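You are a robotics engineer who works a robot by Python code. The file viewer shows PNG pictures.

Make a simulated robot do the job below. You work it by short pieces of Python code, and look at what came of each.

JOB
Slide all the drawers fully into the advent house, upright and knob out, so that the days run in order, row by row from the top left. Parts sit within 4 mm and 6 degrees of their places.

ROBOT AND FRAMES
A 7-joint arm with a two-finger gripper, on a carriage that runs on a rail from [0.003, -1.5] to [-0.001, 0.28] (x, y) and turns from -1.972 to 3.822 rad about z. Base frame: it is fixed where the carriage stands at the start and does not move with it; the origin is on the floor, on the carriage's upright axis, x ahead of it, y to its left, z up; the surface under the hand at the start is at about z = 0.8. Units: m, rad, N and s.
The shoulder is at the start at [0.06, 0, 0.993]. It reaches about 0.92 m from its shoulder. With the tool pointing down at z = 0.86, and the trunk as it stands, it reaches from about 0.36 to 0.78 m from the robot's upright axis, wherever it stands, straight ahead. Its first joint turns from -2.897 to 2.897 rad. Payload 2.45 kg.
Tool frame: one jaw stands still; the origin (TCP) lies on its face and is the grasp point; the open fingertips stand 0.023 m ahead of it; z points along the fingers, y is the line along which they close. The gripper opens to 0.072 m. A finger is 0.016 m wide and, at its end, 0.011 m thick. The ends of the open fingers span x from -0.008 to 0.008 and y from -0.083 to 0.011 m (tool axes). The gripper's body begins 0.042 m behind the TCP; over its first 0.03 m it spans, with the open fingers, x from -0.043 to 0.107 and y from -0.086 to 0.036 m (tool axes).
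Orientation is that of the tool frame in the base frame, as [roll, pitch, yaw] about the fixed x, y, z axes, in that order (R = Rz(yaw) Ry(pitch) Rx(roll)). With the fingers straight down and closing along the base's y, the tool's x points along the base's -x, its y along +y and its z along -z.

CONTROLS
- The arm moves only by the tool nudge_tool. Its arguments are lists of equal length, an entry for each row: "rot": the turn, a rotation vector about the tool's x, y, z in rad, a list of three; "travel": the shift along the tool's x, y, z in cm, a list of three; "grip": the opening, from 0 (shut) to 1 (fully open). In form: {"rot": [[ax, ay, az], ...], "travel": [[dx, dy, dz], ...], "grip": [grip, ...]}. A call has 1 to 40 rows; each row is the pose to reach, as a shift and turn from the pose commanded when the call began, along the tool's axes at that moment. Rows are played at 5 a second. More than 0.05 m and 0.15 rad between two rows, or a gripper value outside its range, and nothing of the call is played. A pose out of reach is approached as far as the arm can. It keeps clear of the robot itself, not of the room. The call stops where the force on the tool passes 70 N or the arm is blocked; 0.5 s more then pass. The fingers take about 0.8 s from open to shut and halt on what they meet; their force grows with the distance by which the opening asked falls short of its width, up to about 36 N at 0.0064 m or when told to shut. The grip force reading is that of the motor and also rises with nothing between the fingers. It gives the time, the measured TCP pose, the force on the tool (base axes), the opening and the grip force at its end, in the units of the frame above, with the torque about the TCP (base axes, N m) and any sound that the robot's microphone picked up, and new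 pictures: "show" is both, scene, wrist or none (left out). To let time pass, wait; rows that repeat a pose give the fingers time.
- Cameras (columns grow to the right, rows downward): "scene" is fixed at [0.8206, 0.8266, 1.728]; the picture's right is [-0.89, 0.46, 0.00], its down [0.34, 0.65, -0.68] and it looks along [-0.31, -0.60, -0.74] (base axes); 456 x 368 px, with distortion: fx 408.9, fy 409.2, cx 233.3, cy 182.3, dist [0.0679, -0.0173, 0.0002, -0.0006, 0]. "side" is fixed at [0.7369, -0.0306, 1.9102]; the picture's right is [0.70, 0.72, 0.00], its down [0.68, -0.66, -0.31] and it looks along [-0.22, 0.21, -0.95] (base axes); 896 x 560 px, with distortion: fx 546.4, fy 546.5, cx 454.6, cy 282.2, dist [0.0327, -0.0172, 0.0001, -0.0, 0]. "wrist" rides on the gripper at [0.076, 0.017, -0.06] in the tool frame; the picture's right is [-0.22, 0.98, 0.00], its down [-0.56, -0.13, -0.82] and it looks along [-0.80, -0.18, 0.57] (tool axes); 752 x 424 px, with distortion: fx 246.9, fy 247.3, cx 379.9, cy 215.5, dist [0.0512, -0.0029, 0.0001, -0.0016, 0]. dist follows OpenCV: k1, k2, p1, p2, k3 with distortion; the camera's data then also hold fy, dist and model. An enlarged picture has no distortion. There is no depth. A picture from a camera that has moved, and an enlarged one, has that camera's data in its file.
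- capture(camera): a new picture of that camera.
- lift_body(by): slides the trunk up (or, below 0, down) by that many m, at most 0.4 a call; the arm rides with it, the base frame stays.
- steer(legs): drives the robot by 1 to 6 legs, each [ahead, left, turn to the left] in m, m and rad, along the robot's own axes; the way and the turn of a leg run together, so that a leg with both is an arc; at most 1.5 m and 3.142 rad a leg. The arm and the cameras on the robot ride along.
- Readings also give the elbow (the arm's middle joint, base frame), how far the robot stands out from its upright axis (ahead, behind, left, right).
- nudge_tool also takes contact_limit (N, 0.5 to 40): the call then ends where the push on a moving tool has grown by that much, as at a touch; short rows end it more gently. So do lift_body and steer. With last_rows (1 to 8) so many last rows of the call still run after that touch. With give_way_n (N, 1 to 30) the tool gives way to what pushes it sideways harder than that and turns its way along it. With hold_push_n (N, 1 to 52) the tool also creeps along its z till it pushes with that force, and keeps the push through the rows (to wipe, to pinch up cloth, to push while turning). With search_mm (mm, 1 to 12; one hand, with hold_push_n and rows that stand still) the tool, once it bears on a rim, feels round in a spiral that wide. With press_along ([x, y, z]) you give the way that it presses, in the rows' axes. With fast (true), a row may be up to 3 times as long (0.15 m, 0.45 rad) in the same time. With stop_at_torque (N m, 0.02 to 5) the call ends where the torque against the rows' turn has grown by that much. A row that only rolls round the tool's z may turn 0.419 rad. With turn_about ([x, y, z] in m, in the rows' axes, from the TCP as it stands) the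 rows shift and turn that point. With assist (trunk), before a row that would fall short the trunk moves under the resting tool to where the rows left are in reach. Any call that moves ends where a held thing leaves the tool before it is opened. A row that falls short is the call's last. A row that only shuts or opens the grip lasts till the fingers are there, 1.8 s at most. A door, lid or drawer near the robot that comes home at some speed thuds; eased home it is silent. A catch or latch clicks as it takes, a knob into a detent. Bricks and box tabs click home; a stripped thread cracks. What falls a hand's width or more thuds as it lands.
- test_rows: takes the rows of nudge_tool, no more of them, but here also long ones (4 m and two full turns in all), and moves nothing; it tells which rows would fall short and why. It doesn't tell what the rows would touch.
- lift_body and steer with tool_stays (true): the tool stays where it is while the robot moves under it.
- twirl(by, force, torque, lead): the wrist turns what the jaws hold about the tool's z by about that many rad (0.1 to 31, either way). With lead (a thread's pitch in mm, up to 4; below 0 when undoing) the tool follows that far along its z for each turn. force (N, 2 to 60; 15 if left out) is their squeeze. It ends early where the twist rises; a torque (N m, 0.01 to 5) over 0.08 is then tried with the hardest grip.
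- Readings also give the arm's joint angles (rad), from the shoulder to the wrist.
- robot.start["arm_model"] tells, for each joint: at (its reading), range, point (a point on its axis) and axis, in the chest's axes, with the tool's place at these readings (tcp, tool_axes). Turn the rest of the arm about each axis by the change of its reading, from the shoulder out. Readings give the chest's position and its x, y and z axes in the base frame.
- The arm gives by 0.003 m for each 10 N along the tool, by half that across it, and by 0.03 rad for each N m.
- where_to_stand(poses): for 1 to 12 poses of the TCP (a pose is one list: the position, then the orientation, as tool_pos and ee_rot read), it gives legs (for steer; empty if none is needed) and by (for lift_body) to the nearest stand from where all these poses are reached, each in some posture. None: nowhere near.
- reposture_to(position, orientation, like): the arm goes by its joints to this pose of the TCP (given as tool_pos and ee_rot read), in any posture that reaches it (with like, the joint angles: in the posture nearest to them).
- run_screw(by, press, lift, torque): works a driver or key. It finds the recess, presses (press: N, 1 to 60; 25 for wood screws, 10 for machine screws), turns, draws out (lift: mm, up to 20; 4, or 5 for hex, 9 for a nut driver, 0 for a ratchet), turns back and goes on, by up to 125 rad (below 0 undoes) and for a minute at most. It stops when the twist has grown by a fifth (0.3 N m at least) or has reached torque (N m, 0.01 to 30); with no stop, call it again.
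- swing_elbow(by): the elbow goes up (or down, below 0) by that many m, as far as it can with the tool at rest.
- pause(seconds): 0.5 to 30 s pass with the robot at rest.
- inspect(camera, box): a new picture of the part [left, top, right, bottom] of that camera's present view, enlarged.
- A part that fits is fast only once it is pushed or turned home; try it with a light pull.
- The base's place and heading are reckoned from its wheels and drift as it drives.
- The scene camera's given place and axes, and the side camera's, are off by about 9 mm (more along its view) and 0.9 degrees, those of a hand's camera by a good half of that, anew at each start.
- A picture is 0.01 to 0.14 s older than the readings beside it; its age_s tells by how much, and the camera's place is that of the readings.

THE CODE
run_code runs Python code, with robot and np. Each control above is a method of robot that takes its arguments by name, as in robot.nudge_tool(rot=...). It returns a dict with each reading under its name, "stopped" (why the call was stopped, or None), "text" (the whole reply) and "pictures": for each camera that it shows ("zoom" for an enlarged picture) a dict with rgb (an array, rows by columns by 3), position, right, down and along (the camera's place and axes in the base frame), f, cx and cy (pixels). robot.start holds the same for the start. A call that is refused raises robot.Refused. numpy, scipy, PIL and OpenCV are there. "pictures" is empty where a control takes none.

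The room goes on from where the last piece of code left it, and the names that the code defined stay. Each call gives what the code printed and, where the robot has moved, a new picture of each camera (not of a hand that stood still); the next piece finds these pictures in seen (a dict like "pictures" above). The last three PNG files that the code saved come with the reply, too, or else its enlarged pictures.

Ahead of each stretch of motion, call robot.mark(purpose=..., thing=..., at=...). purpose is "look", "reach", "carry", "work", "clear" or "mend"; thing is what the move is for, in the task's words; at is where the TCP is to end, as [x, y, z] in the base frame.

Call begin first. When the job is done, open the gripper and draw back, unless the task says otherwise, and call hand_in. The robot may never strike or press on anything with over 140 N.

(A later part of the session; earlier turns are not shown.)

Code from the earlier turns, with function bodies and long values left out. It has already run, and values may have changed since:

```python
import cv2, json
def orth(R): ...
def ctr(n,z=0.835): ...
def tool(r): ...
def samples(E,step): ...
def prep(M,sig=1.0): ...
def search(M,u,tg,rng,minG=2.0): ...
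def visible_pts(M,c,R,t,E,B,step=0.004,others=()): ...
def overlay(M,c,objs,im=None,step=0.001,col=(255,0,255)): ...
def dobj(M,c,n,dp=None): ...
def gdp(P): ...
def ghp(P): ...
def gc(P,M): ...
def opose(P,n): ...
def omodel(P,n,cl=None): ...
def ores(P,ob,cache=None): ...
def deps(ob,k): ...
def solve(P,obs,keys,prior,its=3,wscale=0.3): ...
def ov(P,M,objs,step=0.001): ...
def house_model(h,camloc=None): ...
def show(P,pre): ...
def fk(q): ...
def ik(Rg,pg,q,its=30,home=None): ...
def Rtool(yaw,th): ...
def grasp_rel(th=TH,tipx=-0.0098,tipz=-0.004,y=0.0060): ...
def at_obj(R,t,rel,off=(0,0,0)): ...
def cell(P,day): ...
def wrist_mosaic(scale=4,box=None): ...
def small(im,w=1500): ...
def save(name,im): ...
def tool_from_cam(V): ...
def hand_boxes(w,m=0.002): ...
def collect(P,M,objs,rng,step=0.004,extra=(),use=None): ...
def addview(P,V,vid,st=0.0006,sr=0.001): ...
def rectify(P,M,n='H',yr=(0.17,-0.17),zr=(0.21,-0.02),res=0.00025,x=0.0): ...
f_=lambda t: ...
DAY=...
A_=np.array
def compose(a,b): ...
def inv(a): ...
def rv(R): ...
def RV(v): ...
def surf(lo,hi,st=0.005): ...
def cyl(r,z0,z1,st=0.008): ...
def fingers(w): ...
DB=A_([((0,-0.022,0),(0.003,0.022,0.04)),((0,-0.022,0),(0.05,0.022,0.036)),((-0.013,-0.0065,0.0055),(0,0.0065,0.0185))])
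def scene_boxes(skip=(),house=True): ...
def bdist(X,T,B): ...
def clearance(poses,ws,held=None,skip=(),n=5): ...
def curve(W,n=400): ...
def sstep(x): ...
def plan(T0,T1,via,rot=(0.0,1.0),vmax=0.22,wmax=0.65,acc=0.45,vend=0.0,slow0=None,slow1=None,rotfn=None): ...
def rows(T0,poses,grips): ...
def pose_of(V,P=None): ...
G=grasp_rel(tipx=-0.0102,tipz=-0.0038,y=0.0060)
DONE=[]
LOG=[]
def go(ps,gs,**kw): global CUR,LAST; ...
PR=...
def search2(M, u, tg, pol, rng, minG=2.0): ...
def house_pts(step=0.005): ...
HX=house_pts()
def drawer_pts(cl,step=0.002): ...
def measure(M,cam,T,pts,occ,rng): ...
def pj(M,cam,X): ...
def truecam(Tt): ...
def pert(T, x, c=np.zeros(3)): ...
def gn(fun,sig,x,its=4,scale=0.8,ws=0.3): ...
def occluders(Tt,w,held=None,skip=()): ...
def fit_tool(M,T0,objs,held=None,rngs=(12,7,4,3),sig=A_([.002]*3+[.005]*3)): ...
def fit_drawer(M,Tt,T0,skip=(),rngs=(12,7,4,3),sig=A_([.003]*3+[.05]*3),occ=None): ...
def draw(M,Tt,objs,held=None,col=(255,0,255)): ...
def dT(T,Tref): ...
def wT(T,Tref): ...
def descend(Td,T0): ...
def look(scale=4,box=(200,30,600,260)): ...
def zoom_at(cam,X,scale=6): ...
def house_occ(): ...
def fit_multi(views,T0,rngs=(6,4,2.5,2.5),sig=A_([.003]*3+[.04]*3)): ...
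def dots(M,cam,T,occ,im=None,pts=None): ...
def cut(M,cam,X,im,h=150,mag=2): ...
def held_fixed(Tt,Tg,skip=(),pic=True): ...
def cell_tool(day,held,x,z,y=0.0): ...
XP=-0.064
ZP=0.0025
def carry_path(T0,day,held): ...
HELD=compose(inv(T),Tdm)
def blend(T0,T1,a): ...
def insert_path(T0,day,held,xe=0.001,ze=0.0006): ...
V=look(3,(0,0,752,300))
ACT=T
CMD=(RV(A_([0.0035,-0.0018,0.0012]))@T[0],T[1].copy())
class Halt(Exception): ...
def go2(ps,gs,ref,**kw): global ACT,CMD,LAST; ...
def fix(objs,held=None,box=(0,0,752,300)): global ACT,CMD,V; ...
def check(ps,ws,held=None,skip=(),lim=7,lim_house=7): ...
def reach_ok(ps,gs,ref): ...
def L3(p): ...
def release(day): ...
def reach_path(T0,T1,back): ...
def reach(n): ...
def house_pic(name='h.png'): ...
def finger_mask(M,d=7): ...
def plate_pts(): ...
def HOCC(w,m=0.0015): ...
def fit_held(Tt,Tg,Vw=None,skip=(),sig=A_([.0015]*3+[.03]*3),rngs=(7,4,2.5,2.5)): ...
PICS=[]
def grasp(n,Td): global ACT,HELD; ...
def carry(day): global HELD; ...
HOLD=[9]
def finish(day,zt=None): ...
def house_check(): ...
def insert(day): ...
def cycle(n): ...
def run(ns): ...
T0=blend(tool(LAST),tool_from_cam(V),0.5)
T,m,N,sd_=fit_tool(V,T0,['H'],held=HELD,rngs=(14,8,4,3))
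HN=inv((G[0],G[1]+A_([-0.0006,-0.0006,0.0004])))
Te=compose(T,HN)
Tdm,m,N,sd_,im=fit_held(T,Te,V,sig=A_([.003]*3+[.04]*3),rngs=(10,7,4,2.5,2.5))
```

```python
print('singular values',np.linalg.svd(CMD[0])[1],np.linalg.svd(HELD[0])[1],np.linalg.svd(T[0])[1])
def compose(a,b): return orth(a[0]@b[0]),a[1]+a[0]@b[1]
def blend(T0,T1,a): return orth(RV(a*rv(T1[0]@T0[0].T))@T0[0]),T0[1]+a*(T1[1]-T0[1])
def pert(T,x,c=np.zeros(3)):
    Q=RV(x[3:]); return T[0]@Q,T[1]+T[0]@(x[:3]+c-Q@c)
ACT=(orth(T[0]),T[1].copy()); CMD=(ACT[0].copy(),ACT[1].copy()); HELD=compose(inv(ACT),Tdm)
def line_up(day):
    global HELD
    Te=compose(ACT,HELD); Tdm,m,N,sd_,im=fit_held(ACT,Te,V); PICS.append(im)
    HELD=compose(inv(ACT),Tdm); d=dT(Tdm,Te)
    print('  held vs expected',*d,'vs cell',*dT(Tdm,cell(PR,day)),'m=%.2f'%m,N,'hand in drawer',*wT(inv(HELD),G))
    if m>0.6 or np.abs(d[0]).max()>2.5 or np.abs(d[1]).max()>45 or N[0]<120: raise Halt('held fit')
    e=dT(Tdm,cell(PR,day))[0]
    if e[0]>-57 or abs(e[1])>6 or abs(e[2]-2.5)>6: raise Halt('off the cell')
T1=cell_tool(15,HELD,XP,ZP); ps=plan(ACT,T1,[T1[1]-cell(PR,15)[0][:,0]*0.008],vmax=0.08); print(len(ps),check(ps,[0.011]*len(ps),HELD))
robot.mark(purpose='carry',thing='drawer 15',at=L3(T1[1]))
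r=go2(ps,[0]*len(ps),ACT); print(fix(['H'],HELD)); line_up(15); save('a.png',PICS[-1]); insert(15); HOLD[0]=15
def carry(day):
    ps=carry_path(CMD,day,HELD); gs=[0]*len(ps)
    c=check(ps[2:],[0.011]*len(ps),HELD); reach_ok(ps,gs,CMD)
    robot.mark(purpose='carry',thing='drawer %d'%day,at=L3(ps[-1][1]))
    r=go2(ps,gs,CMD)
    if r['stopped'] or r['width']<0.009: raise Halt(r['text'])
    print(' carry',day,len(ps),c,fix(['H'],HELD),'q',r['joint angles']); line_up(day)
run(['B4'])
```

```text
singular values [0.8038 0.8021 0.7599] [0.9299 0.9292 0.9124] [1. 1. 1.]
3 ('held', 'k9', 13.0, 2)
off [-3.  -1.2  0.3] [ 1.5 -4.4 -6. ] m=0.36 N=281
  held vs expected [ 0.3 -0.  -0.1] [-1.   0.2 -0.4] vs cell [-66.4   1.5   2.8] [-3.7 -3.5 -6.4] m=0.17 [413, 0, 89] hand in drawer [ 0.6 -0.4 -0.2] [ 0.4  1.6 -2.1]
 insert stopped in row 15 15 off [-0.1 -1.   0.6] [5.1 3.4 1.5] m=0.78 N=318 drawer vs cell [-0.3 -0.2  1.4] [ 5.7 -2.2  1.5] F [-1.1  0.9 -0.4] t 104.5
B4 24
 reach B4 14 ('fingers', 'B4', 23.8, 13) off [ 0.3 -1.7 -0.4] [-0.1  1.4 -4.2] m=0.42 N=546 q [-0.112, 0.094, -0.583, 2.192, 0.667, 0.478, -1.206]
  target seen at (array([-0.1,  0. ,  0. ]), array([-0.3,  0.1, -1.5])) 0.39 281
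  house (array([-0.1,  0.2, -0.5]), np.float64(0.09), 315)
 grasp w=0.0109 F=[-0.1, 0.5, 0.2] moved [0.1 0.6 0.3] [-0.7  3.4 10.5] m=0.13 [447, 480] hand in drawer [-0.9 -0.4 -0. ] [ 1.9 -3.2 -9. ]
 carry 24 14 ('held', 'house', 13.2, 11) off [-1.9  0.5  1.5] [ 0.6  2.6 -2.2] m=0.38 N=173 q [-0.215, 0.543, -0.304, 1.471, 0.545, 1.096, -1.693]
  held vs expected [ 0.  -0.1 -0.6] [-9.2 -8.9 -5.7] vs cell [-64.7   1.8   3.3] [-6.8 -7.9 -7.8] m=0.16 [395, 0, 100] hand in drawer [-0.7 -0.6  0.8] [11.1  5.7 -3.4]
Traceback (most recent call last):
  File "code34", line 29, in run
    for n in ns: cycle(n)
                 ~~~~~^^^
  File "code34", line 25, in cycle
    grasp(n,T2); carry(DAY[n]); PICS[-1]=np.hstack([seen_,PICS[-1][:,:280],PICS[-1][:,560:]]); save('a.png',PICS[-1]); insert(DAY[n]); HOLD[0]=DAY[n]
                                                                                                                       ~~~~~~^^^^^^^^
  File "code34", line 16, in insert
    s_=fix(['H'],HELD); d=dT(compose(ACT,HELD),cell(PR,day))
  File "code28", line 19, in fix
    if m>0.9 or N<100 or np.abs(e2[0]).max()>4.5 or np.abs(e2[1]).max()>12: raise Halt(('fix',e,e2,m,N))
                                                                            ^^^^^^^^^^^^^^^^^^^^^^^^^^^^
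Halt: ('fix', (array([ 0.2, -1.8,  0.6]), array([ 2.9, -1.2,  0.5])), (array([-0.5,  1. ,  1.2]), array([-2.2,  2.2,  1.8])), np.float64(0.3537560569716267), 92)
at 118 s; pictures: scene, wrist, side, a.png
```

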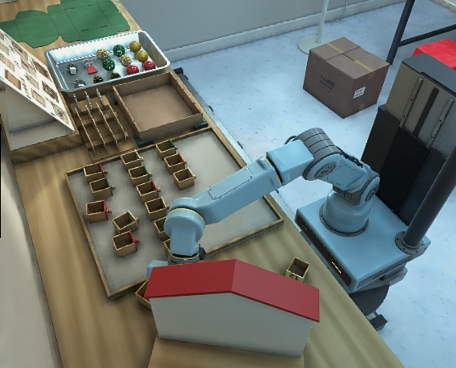

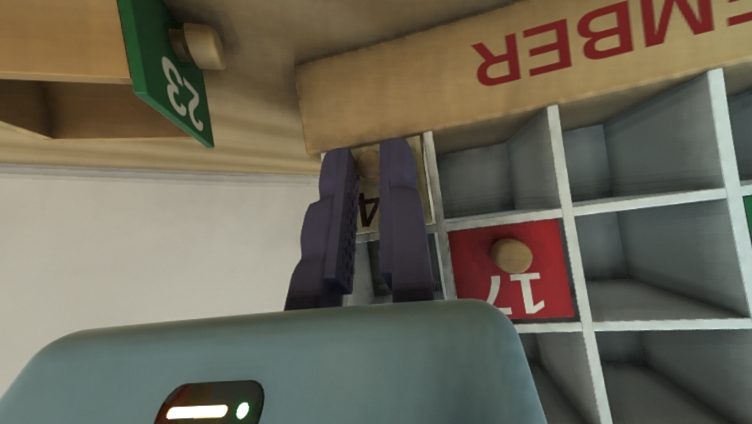

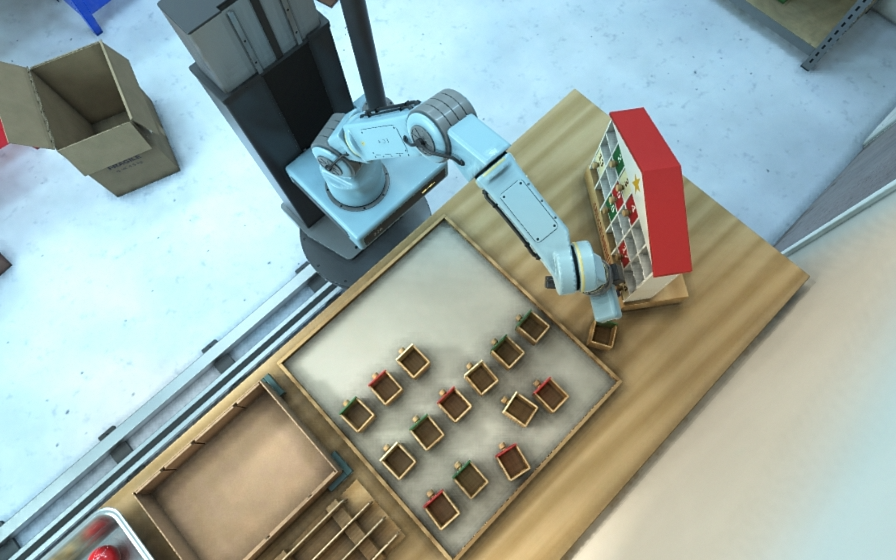

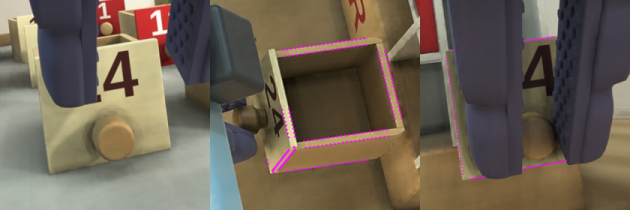

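```python
HX=house_pts(0.003)
def fix(objs,held=None,box=None):
    global ACT,CMD,V
    V=look(3,box or ((0,0,752,424) if objs==['H'] else (0,0,752,300))); T0=blend(ACT,blend(tool(LAST),tool_from_cam(V),0.5),0.6)
    T,m,N,sd_=fit_tool(V,T0,objs,held=held,rngs=(14,8,4,3))
    e=wT(T,ACT); e2=wT(T,blend(tool(LAST),tool_from_cam(V),0.5))
    if m>1.0 or N<100 or np.abs(e2[0]).max()>4.5 or np.abs(e2[1]).max()>12: raise Halt(('fix',e,e2,m,N))
    ACT=(orth(T[0]),T[1]); CMD=(blend(CMD,T,0.25)[0],blend(CMD,T,0.5)[1])
    return 'off %s %s m=%.2f N=%d'%(e[0],e[1],m,N)
print(fix(['H'],HELD)); d=dT(compose(ACT,HELD),cell(PR,24)); print(d,LAST['stopped'],LAST['wrist_force'])
if d[0][0]<-1: finish(24)
HOLD[0]=24
run(['B3','B2','B1'])
```

```text
off [ 0.1 -2.   0.6] [ 4.5 -1.6 -0.6] m=0.45 N=180
(array([ 0. , -1.2,  1.5]), array([ 1.3, -4.6, -0.6])) None [-1.0, -1.8, 0.1]
B3 6
 reach B3 14 ('fingers', 'B3', 23.8, 13) off [ 0.7 -1.8  0.5] [ 0.4 -2.   0.6] m=0.39 N=390 q [0.038, 0.208, -0.672, 2.079, 0.785, 0.714, -1.602]
  target seen at (array([ 0.1, -0.1,  0. ]), array([-0.6,  0.2, -0.5])) 0.48 273
  house (array([-0.1,  0.2, -0.5]), np.float64(0.09), 541)
 grasp w=0.0112 F=[0.0, 0.1, -0.7] moved [-0.1  2.3  0.1] [  3.4  -8.7 -22. ] m=0.17 [432, 479] hand in drawer [ 0.2 -1.9  0.2] [-4.   8.2 22.3]
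 carry 6 15 ('held', 'house', 10.6, 12) off [ 1.2  2.2 -0.7] [-0.2 -3.   1.6] m=0.38 N=586 q [-0.248, 0.532, -0.422, 1.077, 0.304, 1.545, -1.621]
  held vs expected [-0.5 -1.  -0.6] [-5.8 -5.3 -5.5] vs cell [-61.9  -0.7   1.3] [-8.3 -6.9 -4. ] m=0.15 [389, 272, 95] hand in drawer [ 0.7 -1.3  0.9] [ 1.8 13.4 27.9]
 insert  14 off [-1.7 -1.2  0.3] [ 0.3  6.2 -5. ] m=0.24 N=274 drawer vs cell [-0.7  0.8  1. ] [ 5.2  3.4 -5. ] F [-0.1 -1.2 -0.8] t 131.1
B2 19
 reach B2 15 ('fingers', 'B2', 23.8, 14) off [ 2.8 -1.4  0.3] [4.4 0.  1.5] m=0.43 N=517 q [0.18, 0.321, -0.705, 1.941, 0.791, 0.88, -1.728]
  target seen at (array([-0.1, -0. ,  0. ]), array([-0.5, -0.2, -1.9])) 0.28 276
  house (array([-0.1,  0.2, -0.6]), np.float64(0.1), 539)
 grasp w=0.0107 F=[0.2, -0.8, -0.4] moved [0.2 2.3 0.3] [ -1.3  -6.9 -30.6] m=0.17 [424, 480] hand in drawer [-1.1 -2.   0.4] [-1.7  5.6 32.2]
 carry 19 17 ('held', 'k13', 13.0, 13) off [-0.8  1.3 -0.9] [-5.1 -3.2 -1. ] m=0.24 N=238 q [-0.695, 0.168, -0.312, 2.053, 0.613, 0.611, -1.33]
  held vs expected [ 0.5 -1.2 -1. ] [-2.5 -2.1 -1. ] vs cell [-62.9   0.    0.5] [-8.   0.1 -2. ] m=0.16 [431, 0, 86] hand in drawer [-1.6 -0.9  1.5] [ 0.8  7.6 33.2]
 insert  14 off [-1.1 -1.7  0. ] [ 3.9 -1.6 -1.9] m=0.55 N=185 drawer vs cell [-0.5 -0.1  0.9] [ 1.  -4.1 -1.9] F [ 1.  -1.5 -0.3] t 144.7
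B1 10
 reach B1 19 ('fingers', 'B1', 23.8, 18) off [ 2.9 -0.9 -1. ] [4.7 1.4 5.1] m=0.35 N=579 q [0.319, 0.499, -0.787, 1.731, 0.773, 1.196, -1.984]
  target seen at (array([-0.,  0.,  0.]), array([-0.4, -0.1, -1.5])) 0.28 261
  house (array([-0.1,  0.2, -0.6]), np.float64(0.09), 539)
 grasp w=0.0111 F=[0.6, 1.0, -0.1] moved [-0.2  0.2  0.4] [-6.9  1.3  7.1] m=0.28 [447, 482] hand in drawer [-0.9 -0.  -0.1] [ 4.4 -2.4 -8.1]
 carry 10 17 ('held', 'k4', 13.0, 14) off [-0.7  1.5 -0.3] [-1.1 -3.3  1.7] m=0.39 N=751 q [-0.545, 0.319, -0.527, 1.573, 0.443, 1.159, -1.517]
  held vs expected [ 0.1  0.6 -0.2] [ 4.9 -4.   1. ] vs cell [-63.    1.9   2. ] [ 1.5 -5.   2.6] m=0.19 [409, 0, 88] hand in drawer [-0.9 -0.4  0.2] [-0.5  1.6 -9.1]
 insert  15 off [-1.2 -0.5 -0.7] [-1.6  2.3  1.9] m=0.50 N=593 drawer vs cell [0.2 0.7 0.1] [0.9 2.6 1.9] F [-0.3  0.3 -0.4] t 159.3
at 159 s; pictures: scene, wrist, side, a.png
```

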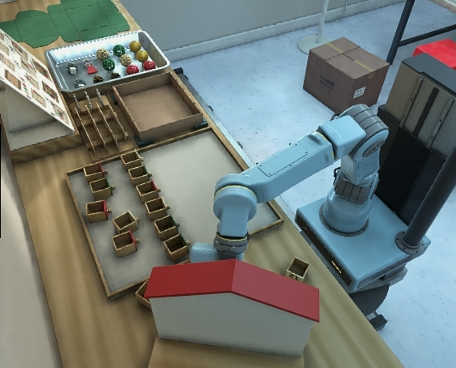

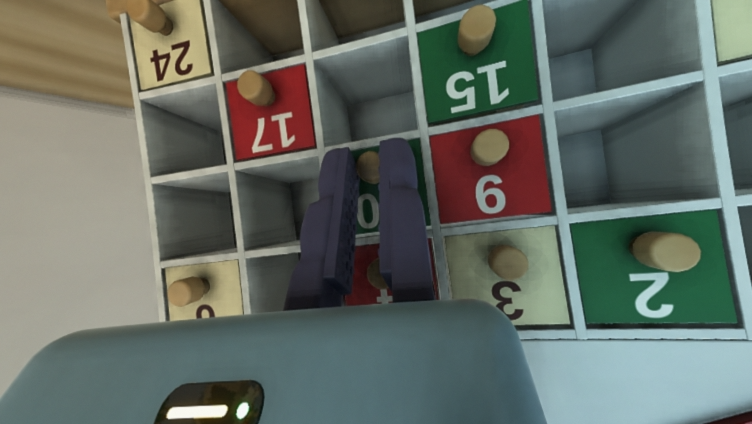

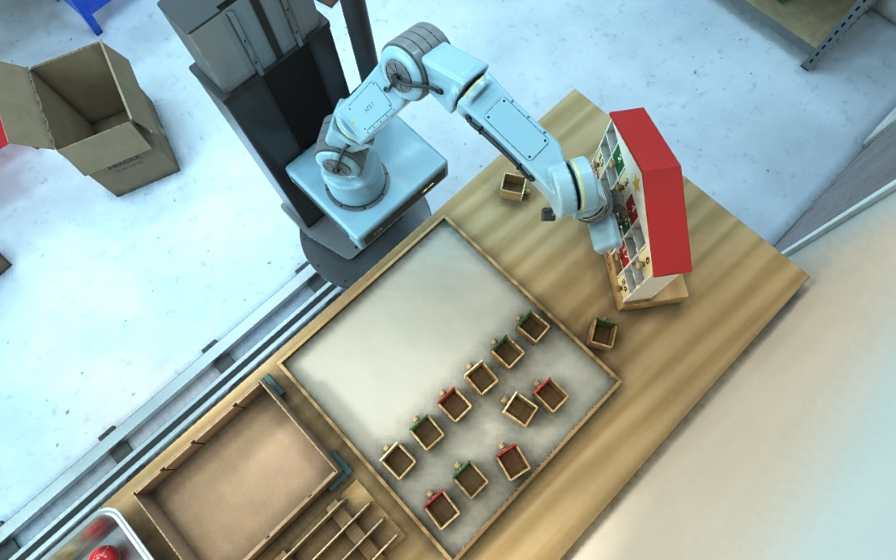

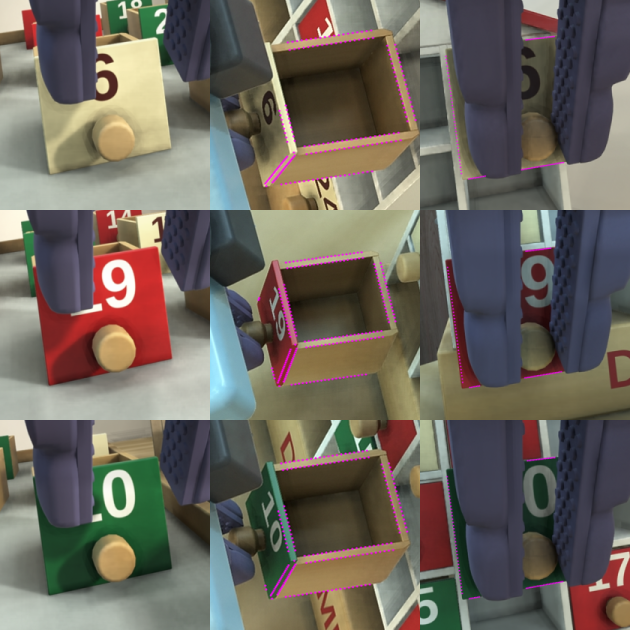

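```python
def insert(day):
    ps=insert_path(ACT,day,HELD,xe=0.002,ze=0.0008); gs=[0]*len(ps); reach_ok(ps,gs,ACT)
    robot.mark(purpose='work',thing='drawer %d'%day,at=L3(ps[-1][1]))
    r=go2(ps,gs,ACT,contact_limit=6)
    s_=fix(['H'],HELD); d=dT(compose(ACT,HELD),cell(PR,day))
    print(' insert',(r['stopped'] or '')[:17],len(ps),s_,'drawer vs cell',*d,'F',np.round(cell(PR,day)[0].T@A_(r['wrist_force']),1),'t',r['time_s'])
    if -25<d[0][0]<-1.2: finish(day)
    elif d[0][0]<-1.2 or d[0][0]>3.5: raise Halt('not home')
run(['C6','C5','C4'])
```

```text
C6 7
 reach C6 11 ('fingers', 'C6', 23.8, 10) off [ 1.4 -0.8 -0.3] [4.  2.5 3.7] m=0.46 N=723 q [-0.553, 0.337, -0.74, 1.937, 0.661, 0.518, -0.927]
  target seen at (array([-0.2,  0. ,  0. ]), array([-0.1, -0.1, -2.3])) 0.33 234
  house (array([-0.1,  0.2, -0.6]), np.float64(0.09), 539)
 grasp w=0.0113 F=[-0.4, -0.1, 0.1] moved [0.3 0.6 0.1] [3.9 0.5 7. ] m=0.14 [484, 482] hand in drawer [-0.3 -0.1  0.3] [-5.  -2.9 -7.5]
 carry 7 14 ('held', 'house', 14.0, 11) off [-2.3 -0.1 -2.2] [-5.4  1.9 -3.5] m=0.32 N=750 q [-0.984, 0.075, -0.592, 1.876, 0.291, 0.838, -1.054]
  held vs expected [-0.3 -0.1 -0.5] [-2.3  3.8  3.4] vs cell [-65.9   1.7  -0.4] [-3.9  9.3 -0. ] m=0.23 [437, 134, 87] hand in drawer [-0.1 -0.1  0.7] [ -2.7  -6.6 -10.9]
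 insert stopped in row 15 15 off [ 0.4 -1.6  1.1] [ 5.2 -3.9  3.9] m=0.53 N=637 drawer vs cell [-1.5 -1.1  2. ] [-0.1 -6.5  3.9] F [ 0.5 -0.3 -0.4] t 172.1
 finish  3 off [-1.3 -1.1  0.3] [-0.8  0.8  0.1] m=0.57 N=608 drawer vs cell [0.3 0.4 0.9] [ 0.  -5.4  4. ] F [-1.7  0.1 -1.8]
C5 5
 reach C5 14 ('fingers', 'C5', 23.8, 13) off [0.8 0.6 0.8] [7.1 1.6 0.9] m=0.39 N=382 q [-0.393, 0.34, -0.723, 1.915, 0.698, 0.574, -1.051]
  target seen at (array([-0.1,  0. , -0. ]), array([-0.3, -0.2, -2.2])) 0.29 221
  house (array([ 0.3,  0.1, -4.1]), np.float64(0.1), 524)
 grasp w=0.0109 F=[-0.4, -0.4, 0.2] moved [0.9 0.1 0.2] [ 2.3 -9.1 17.7] m=0.17 [484, 481] hand in drawer [-1.1  0.3  0.8] [ -5.3   7.6 -19.7]
 carry 5 13 ('held', 'house', 10.6, 10) off [-0.1  0.6 -1. ] [-2.7  3.   2.4] m=0.40 N=688 q [-0.414, 0.405, -0.504, 1.297, 0.33, 1.396, -1.524]
  held vs expected [-0.6  0.7 -0.7] [-3.3  2.9  1.7] vs cell [-64.3   1.3   0.7] [-2.4  6.9  4.1] m=0.22 [403, 210, 92] hand in drawer [-0.6 -0.5  1.4] [ -1.9   4.7 -21.4]
 insert  15 off [ 0.1 -1.1  0.6] [-0.9 -1.2  2.5] m=0.28 N=367 drawer vs cell [ 1.2 -0.7  1.4] [-1.5  0.1  2.5] F [-5.8  2.8 -0.8] t 186.0
C4 8
 reach C4 13 ('fingers', 'C4', 23.8, 12) off [-0.5 -0.5 -0.3] [ 2.9 -5.   0.8] m=0.42 N=487 q [-0.227, 0.374, -0.691, 1.873, 0.73, 0.607, -1.124]
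  target seen at (array([-0.1, -0. ,  0. ]), array([-0.3, -0. , -2.1])) 0.48 212
  house (array([ 0.3,  0.1, -4.1]), np.float64(0.1), 524)
 grasp w=0.0107 F=[0.6, 1.0, -0.5] moved [0.1 0.9 0.1] [ 3.2 -3.6 -2. ] m=0.14 [485, 483] hand in drawer [-0.4 -0.6  0.7] [-5.6  3.9 -0.8]
 carry 8 15 ('held', 'k2', 13.0, 12) off [-0.6  2.5  0.4] [-6.3 -1.3  2.9] m=0.35 N=743 q [-0.766, 0.152, -0.499, 1.777, 0.344, 0.946, -1.232]
  held vs expected [ 0.1 -0.2 -0.5] [-3.3 -1.6 -2.3] vs cell [-62.4   1.7   2.3] [-8.   2.8  0.6] m=0.22 [423, 42, 88] hand in drawer [-0.5 -0.6  1.2] [-2.3  5.5  1.5]
 insert stopped in row 14 14 off [ 1.  -1.  -1.5] [ 5.1 -0.7  1. ] m=0.54 N=722 drawer vs cell [-6.9 -1.1 -0.3] [ 2.4 -4.6  1. ] F [-0.7  3.3 -0.2] t 199.5
 finish  4 off [ 0.2 -1.3  0.3] [0.1 0.1 0.1] m=0.57 N=718 drawer vs cell [ 1.1 -0.9  1.1] [ 2.5 -4.6  1.1] F [-2.3  3.2 -0.4]
at 201 s; pictures: scene, wrist, side, a.png
```

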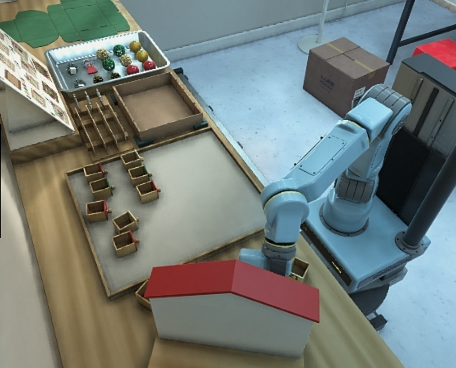

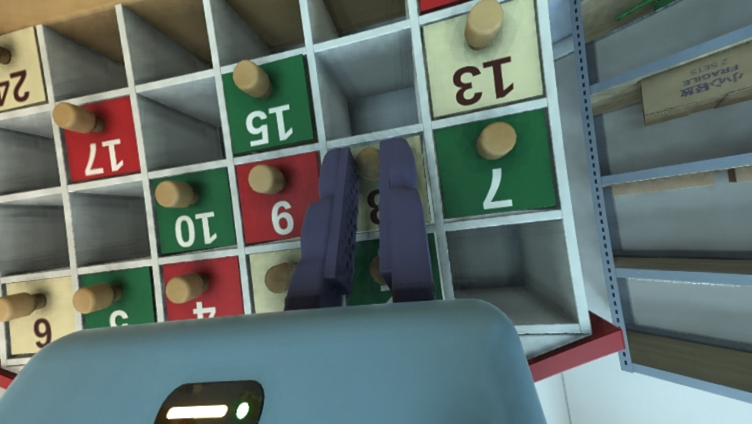

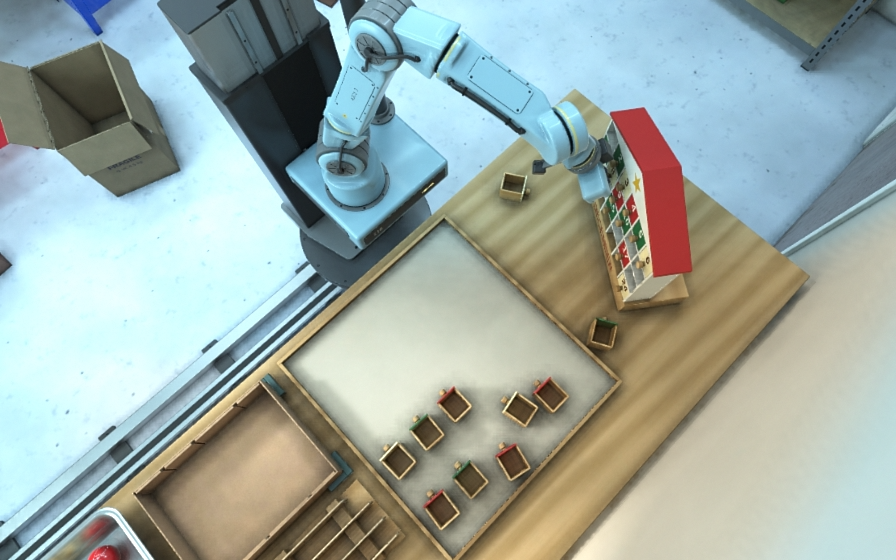

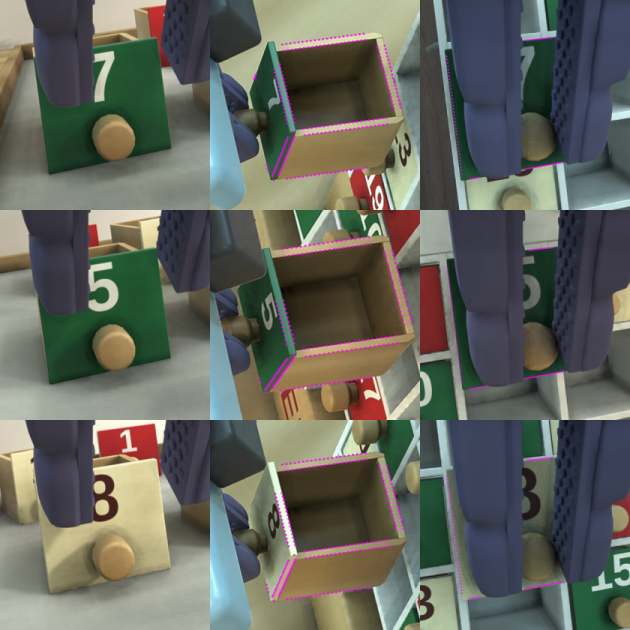

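```python
HC0=A_([-0.1,0.2,-0.6])
def house_update(hc):
    d=(hc-HC0)/1000
    if np.abs(d[:2]).max()>0.00025 or abs(d[2])>0.0012:
        T=pert(opose(PR,'H'),A_([d[0],d[1],0,0,0,d[2]])); PR['Hx'],PR['Hy']=T[1][:2]; PR['Ha']+=d[2]; print('  house model moved',d*1000)
house_update(A_([0.3,0.1,-4.1]))
print(fix(['H'],HELD),dT(compose(ACT,HELD),cell(PR,8)))
def insert_path(T0,day,held,xe=0.001,ze=0.0006):
    D=compose(inv(cell(PR,day)),compose(T0,held)); x0=D[1][0]
    yt=np.clip(0.25*D[1][1],-0.0005,0.0005); dz=np.clip(0.25*(D[1][2]-0.0023),-0.0006,0.0003)
    xs=list(np.arange(x0+0.003,xe-0.005,0.0049)); xs+=list(np.linspace(xs[-1],xe,4)[1:]) if xe-xs[-1]>0.0075 else list(np.linspace(xs[-1],xe,3)[1:])
    ps=[]
    for x in xs:
        a=min(1,(x-x0)/0.009); z=ZP+(ze+dz-ZP)*sstep((x+0.036)/0.028)
        Dd=blend((D[0],A_([x,D[1][1],D[1][2]])),(np.eye(3),A_([x,yt,z])),a)
        ps.append(compose(compose(cell(PR,day),Dd),inv(held)))
    return ps
def insert(day):
    ps=insert_path(ACT,day,HELD,xe=0.0017,ze=0.0007); gs=[0]*len(ps); reach_ok(ps,gs,ACT)
    robot.mark(purpose='work',thing='drawer %d'%day,at=L3(ps[-1][1]))
    r=go2(ps,gs,ACT,contact_limit=6)
    s_=fix(['H'],HELD); d=dT(compose(ACT,HELD),cell(PR,day))
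    print(' insert',(r['stopped'] or '')[:17],len(ps),s_,'drawer vs cell',*d,'F',np.round(cell(PR,day)[0].T@A_(r['wrist_force']),1),'t',r['time_s'])
    if -25<d[0][0]<-1.2: finish(day)
    elif d[0][0]<-1.2 or d[0][0]>3.5: raise Halt('not home')
def cycle(n):
    print(n,DAY[n]); release(HOLD[0]); HOLD[0]=None; T2=reach(n)
    hc=house_check(); print('  house',hc[0])
    if np.abs(hc[0][:2]).max()>1.5: raise Halt('house moved')
    house_update(hc[0])
    seen_=cv2.resize(cut(V,truecam(ACT),opose(PR,n)[1]+A_([0,0,0.02]),V['rgb'],h=200,mag=1)[::-1,::-1],(280,280),interpolation=cv2.INTER_AREA)
    grasp(n,T2); carry(DAY[n]); PICS[-1]=np.hstack([seen_,PICS[-1][:,:280],PICS[-1][:,560:]]); save('a.png',PICS[-1]); insert(DAY[n]); HOLD[0]=DAY[n]
run(['C3','C2','C1'])
```

```text
house model moved [ 0.4 -0.1 -3.5]
off [0.4 0.5 0. ] [ 0.   0.1 -3.3] m=0.60 N=718 (array([ 1.1, -0.9,  1.1]), array([ 2.5, -4.6,  1.2]))
C3 12
 reach C3 15 ('fingers', 'C3', 23.8, 14) off [ 0.5 -2.9  1.2] [ 4.   0.6 -3.5] m=0.38 N=497 q [-0.035, 0.454, -0.7, 1.759, 0.787, 0.81, -1.414]
  target seen at (array([-0.1, -0. ,  0. ]), array([-0.4, -0.2, -0.3])) 0.29 263
  house [-0.2  0.2 -0.9]
 grasp w=0.0106 F=[-0.1, -0.5, 0.0] moved [0.2 2.4 0.1] [  1.9  -7.  -28.3] m=0.25 [430, 482] hand in drawer [-1.  -2.1  0.4] [-4.2  7.1 26.3]
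 carry 12 14 ('held', 'k6', 13.0, 11) off [ 1.2  2.5 -0.2] [-1.1  0.6 -2.8] m=0.45 N=653 q [-0.257, 0.525, -0.401, 1.227, 0.379, 1.391, -1.644]
  held vs expected [ 0.6 -1.  -0.4] [-8.8 -0.8  5.1] vs cell [-60.7  -0.5   1.8] [-9.   0.5  2.3] m=0.23 [396, 105, 93] hand in drawer [-1.5 -1.2  0.9] [ 4.7  7.8 21.2]
 insert  14 off [-1.9 -1.8 -0.5] [-0.7  0.6  1.8] m=0.42 N=353 drawer vs cell [-0.9  0.4  0. ] [0.1 0.9 1.8] F [ 0.7 -0.1  0.1] t 214.6
C2 20
 reach C2 15 ('fingers', 'C2', 23.8, 14) off [ 0.5  1.1 -1.5] [ 0.5  2.7 -1.9] m=0.50 N=345 q [0.115, 0.525, -0.681, 1.649, 0.777, 0.899, -1.473]
  target seen at (array([-0.2, -0. ,  0. ]), array([-0.3, -0.2, -1. ])) 0.35 206
  house [-0.2  0.2 -1. ]
 grasp w=0.0111 F=[-0.3, 0.1, -0.1] moved [ 0.5  0.1 -0. ] [ 4.  -1.5 16.8] m=0.25 [445, 482] hand in drawer [-0.9  0.2  1. ] [ -4.4   2.4 -16.7]
 carry 20 17 ('held', 'house', 13.2, 14) off [ 0.9 -0.4  1. ] [-0.   5.2 -2.3] m=0.18 N=228 q [-0.651, 0.227, -0.384, 1.972, 0.637, 0.693, -1.41]
  held vs expected [ 0.4  0.5 -0.5] [-10.1  -1.9   3.9] vs cell [-63.5  -0.4   2.9] [-5.9  1.2  1.7] m=0.13 [420, 0, 90] hand in drawer [-1.2 -0.5  1.6] [  5.7   4.4 -20.6]
 insert stopped in row 15 15 off [-0.6  1.6  0.4] [-6.  -5.6 -1.8] m=0.37 N=238 drawer vs cell [0.9 1.1 1.3] [-8.   1.6 -1.8] F [-0.1 -3.1 -0.3] t 229.1
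C1 11
 reach C1 18 ('fingers', 'C1', 23.8, 17) off [ 1.7 -2.5 -0.4] [ 2.8 -5.3  2.9] m=0.39 N=579 q [0.318, 0.663, -0.681, 1.417, 0.757, 1.169, -1.702]
  target seen at (array([-0.1,  0. ,  0. ]), array([-0.5,  0.1,  0.5])) 0.23 249
  house [-0.2  0.2 -1. ]
 grasp w=0.0108 F=[1.0, -0.4, 0.1] moved [0.3 1.6 0.1] [  0.6 -14.4 -21.6] m=0.14 [449, 481] hand in drawer [-1.3 -1.5  0.7] [-1.6 16.4 21.2]
 carry 11 16 ('held', 'k5', 13.0, 13) off [-1.5  1.3 -0.4] [-3.2  2.8 -1.7] m=0.45 N=727 q [-0.375, 0.417, -0.438, 1.408, 0.386, 1.285, -1.585]
  held vs expected [ 0.1 -0.2 -0.8] [-1.  -5.2 -3.9] vs cell [-63.9   1.7   1.2] [-0.6 -1.  -5.6] m=0.24 [401, 29, 91] hand in drawer [-1.2 -1.5  1.7] [-0.5 21.6 25.2]
 insert stopped in row 15 15 off [0.8 0.4 1.1] [-0.  -0.2  1.2] m=0.40 N=463 drawer vs cell [1.1 0.1 1.5] [-0.2 -0.1  1.2] F [-0.8  0.2 -0.6] t 243.6
at 244 s; pictures: scene, wrist, side, a.png
```

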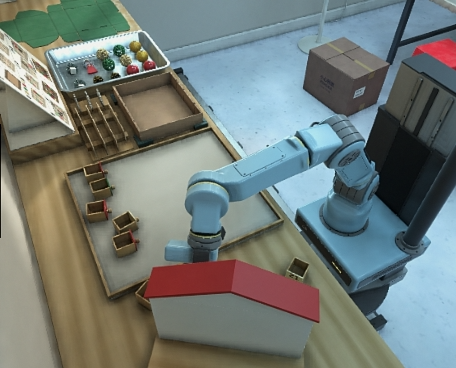

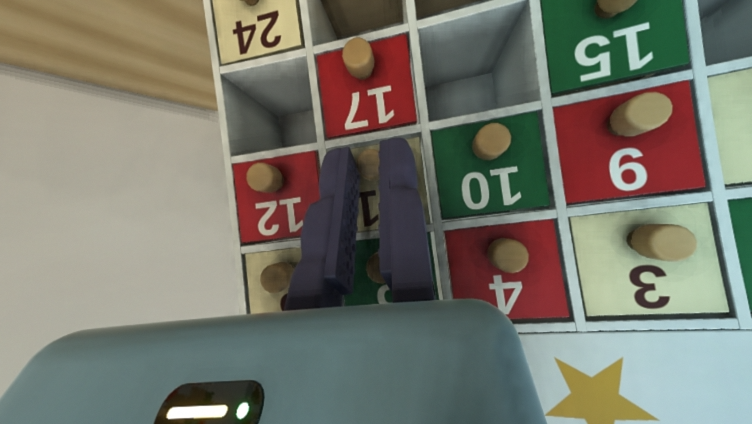

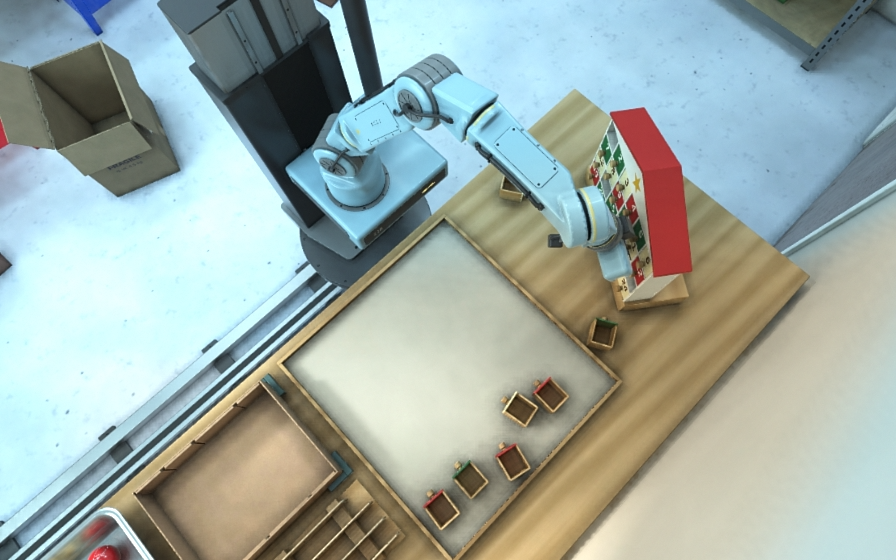

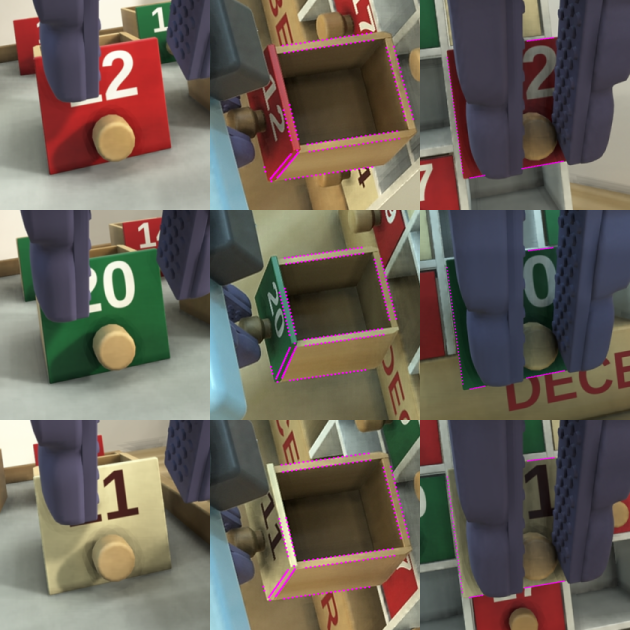

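```python
run(['D4','D5','D3'])
```

```text
D4 16
 reach D4 12 ('fingers', 'D4', 23.8, 11) off [-0.3  0.3 -1.4] [ 1.9 -2.2 -4.9] m=0.50 N=599 q [-0.082, 0.599, -0.627, 1.504, 0.73, 0.925, -1.381]
  target seen at (array([0.1, 0. , 0. ]), array([-0.1,  0.2,  0.1])) 0.35 207
  house [-0.1  0.2 -0.9]
 grasp w=0.0110 F=[0.3, 0.5, -0.1] moved [0.1 1.7 0.3] [  8.4 -10.  -14.5] m=0.29 [535, 443] hand in drawer [-0.1 -1.8  0.5] [-8.2  9.7 15.7]
 carry 16 13 ('held', 'k10', 13.0, 10) off [ 0.8  1.1 -0.9] [ 3.9  3.5 -1.9] m=0.49 N=544 q [-0.461, 0.349, -0.415, 1.658, 0.508, 1.037, -1.567]
  held vs expected [ 0.5 -1.1 -0.1] [-11.   -0.6  -3.9] vs cell [-62.2  -1.    1.5] [-5.9 -1.7 -5.8] m=0.25 [407, 0, 92] hand in drawer [-0.6 -1.1  0.7] [ 2.8 10.2 19.6]
 insert  14 off [-1.6 -1.9  1. ] [-1.8 -6.8  1. ] m=0.66 N=516 drawer vs cell [-0.7 -0.2  1.6] [-6.6 -2.6  1. ] F [-1.8  0.2 -1. ] t 256.1
D5 22
 reach D5 13 ('fingers', 'D5', 23.8, 12) off [ 0.2 -0.2  0.5] [ 1.  -4.4  3.4] m=0.62 N=678 q [-0.307, 0.623, -0.712, 1.499, 0.66, 0.77, -0.941]
  target seen at (array([ 0. , -0. , -0.1]), array([-0.4,  0. , -2.4])) 0.37 219
  house [-0.1  0.2 -0.9]
 grasp w=0.0112 F=[-0.2, 0.1, 0.7] moved [0.  0.8 0.1] [ 5.8 -2.3 -5.5] m=0.23 [521, 483] hand in drawer [ 0.5 -0.3 -0.6] [-6.4  4.4  5. ]
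 carry 22 14 ('held', 'k16', 12.7, 10) off [-1.5  3.   1.1] [-2.   0.1  1.6] m=0.42 N=332 q [-0.456, 0.38, -0.394, 1.758, 0.637, 0.909, -1.641]
  held vs expected [-0.7  0.1  0.4] [-8.3 -1.8  0.9] vs cell [-63.1   3.1   4. ] [-9.4 -0.1  2.5] m=0.13 [403, 0, 94] hand in drawer [ 1.2 -0.6 -0.9] [2.  6.1 4.1]
 insert  15 off [ 0.1 -2.4 -0.3] [-0.6  0.3 -2.9] m=0.51 N=246 drawer vs cell [-0.2 -1.   0.7] [-0.1  0.7 -2.9] F [-1.8  2.8  0.2] t 269.1
D3 1
 reach D3 15 ('fingers', 'D3', 23.8, 14) off [ 2.7 -2.9 -3.3] [ 1.9  2.1 -2.1] m=0.45 N=517 q [-0.101, 0.815, -0.808, 1.204, 0.653, 0.941, -0.841]
  target seen at (array([ 0., -0.,  0.]), array([-0.3,  0. , -0.4])) 0.2 225
  house [-0.1  0.2 -0.8]
 grasp w=0.0110 F=[-0.2, -0.2, 0.2] moved [ 0.1  0.7 -0.1] [ 3.4 -3.5 -0.7] m=0.16 [483, 488] hand in drawer [-0.6 -0.6  1.8] [-3.   4.7  0.6]
 carry 1 18 ('held', 'house', 10.6, 15) off [-1.5  1.   1.7] [-0.4 -1.1 -0.4] m=0.31 N=846 q [-0.815, 0.054, -0.405, 1.735, 0.147, 0.997, -0.986]
  held vs expected [ 0.6 -0.2 -1.3] [-6.  -0.5  0.3] vs cell [-63.4   1.5   2.9] [-7.1 -0.8 -0.1] m=0.27 [450, 292, 96] hand in drawer [-1.3 -0.6  3.1] [2.9 5.2 0.3]
 insert  15 off [-0.2 -1.2 -1.1] [ 1.3  0.5 -0.4] m=0.44 N=533 drawer vs cell [ 0.7 -0.1 -0.3] [ 1.2 -0.8 -0.4] F [-3.5  0.8  1.5] t 283.2
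at 283 s; pictures: scene, wrist, side, a.png
```

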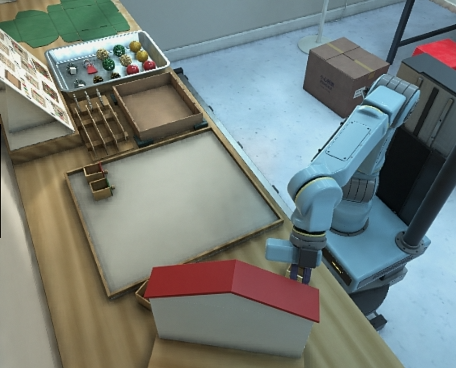

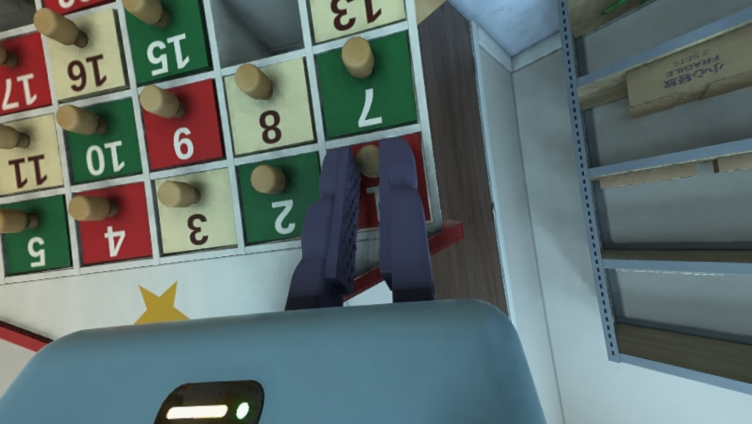

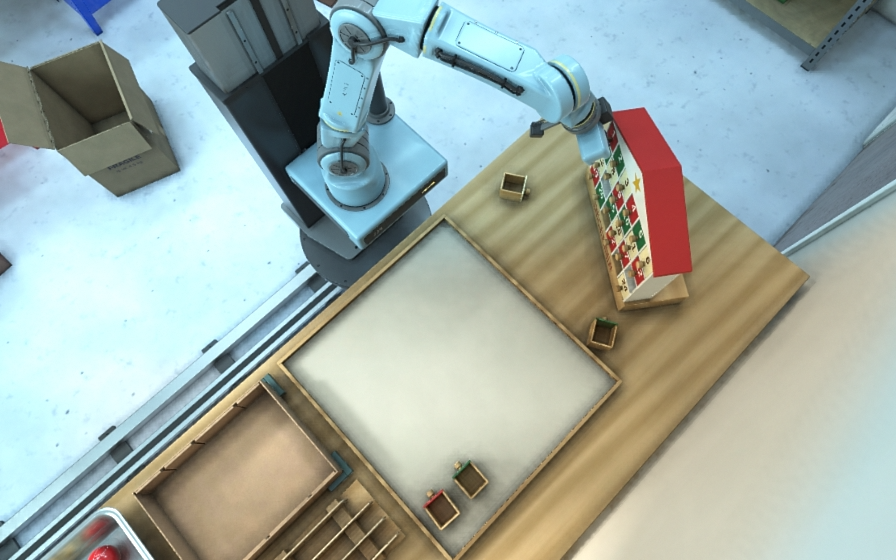

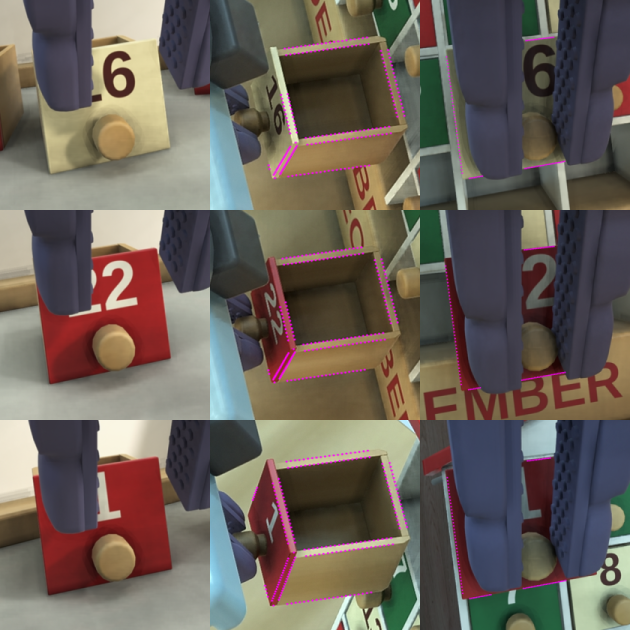

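```python
run(['D1','D2'])
```

```text
D1 14
 reach D1 19 ('fingers', 'D1', 23.8, 18) off [ 1.  -0.3  0.5] [ 0.7 -0.9 -1.7] m=0.39 N=353 q [0.272, 0.899, -0.74, 0.976, 0.714, 1.216, -1.283]
  target seen at (array([ 0.1,  0. , -0. ]), array([-0.4,  0. , -2.1])) 0.35 226
  house [-0.1  0.2 -0.7]
 grasp w=0.0112 F=[0.0, 0.0, -0.4] moved [-0.1  0.3 -0.1] [-1.2 -7.2  5.3] m=0.13 [519, 425] hand in drawer [ 0.3 -0.2  0.8] [ 0.8  7.1 -5.7]
 carry 14 19 ('held', 'k8', 13.0, 16) off [-0.7 -0.3  1.2] [0.2 7.5 1.4] m=0.31 N=453 q [-0.707, 0.185, -0.449, 1.878, 0.475, 0.834, -1.314]
  held vs expected [-0.7  0.2  0.2] [-0.3  0.9  0.8] vs cell [-65.5   0.8   3.8] [6.  5.1 2.2] m=0.17 [408, 0, 90] hand in drawer [ 1.  -0.4  0.6] [ 1.1  6.2 -6.5]
 insert  15 off [-0.9 -0.2 -1.2] [ 3.7 -4.9  0.4] m=0.76 N=481 drawer vs cell [ 1.1  0.7 -0.1] [-1.8 -5.9  0.4] F [-2.1 -0.4 -0.7] t 298.7
D2 18
 reach D2 17 ('fingers', 'D2', 23.8, 16) off [ 3.1 -2.5  0.6] [-1.8  1.3  2.2] m=0.20 N=134 q [0.161, 0.796, -0.674, 1.159, 0.689, 1.093, -1.279]
  target seen at (array([-0.,  0.,  0.]), array([-0. , -0. , -0.6])) 0.18 256
  house [-0.1  0.2 -0.6]
 grasp w=0.0108 F=[0.3, -0.6, 0.1] moved [0.3 2.  0.1] [  0.7 -15.7 -16.6] m=0.26 [562, 484] hand in drawer [-1.  -1.4  0.6] [ 1.5 15.4 15.1]
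 carry 18 15 ('held', 'k12', 13.0, 12) off [ 0.6  3.8 -1.1] [-2.1 -0.2 -4.2] m=0.48 N=517 q [-0.271, 0.541, -0.396, 1.347, 0.457, 1.258, -1.667]
  held vs expected [ 0.6 -0.3 -0.4] [-7.3  3.   4.9] vs cell [-60.    1.2   1. ] [-8.7  4.7  0.6] m=0.20 [392, 0, 101] hand in drawer [-1.7 -1.1  1. ] [ 8.8 12.3 10.3]
 insert  14 off [-1.5 -2.6  2.1] [ 2.5  0.7 -1.2] m=0.55 N=319 drawer vs cell [-1.3  0.1  2.6] [ 2.  -1.6 -1.2] F [-6.3  2.1 -1.7] t 312.5
 finish stopped in row 3: 3 off [-1.4 -0.6 -0.3] [ 0.6 -1.2  0.4] m=0.49 N=305 drawer vs cell [0.7 0.8 0.3] [ 1.4 -2.8 -0.8] F [ 1.5  0.8 -1.1]
at 314 s; pictures: scene, wrist, side, a.png
```

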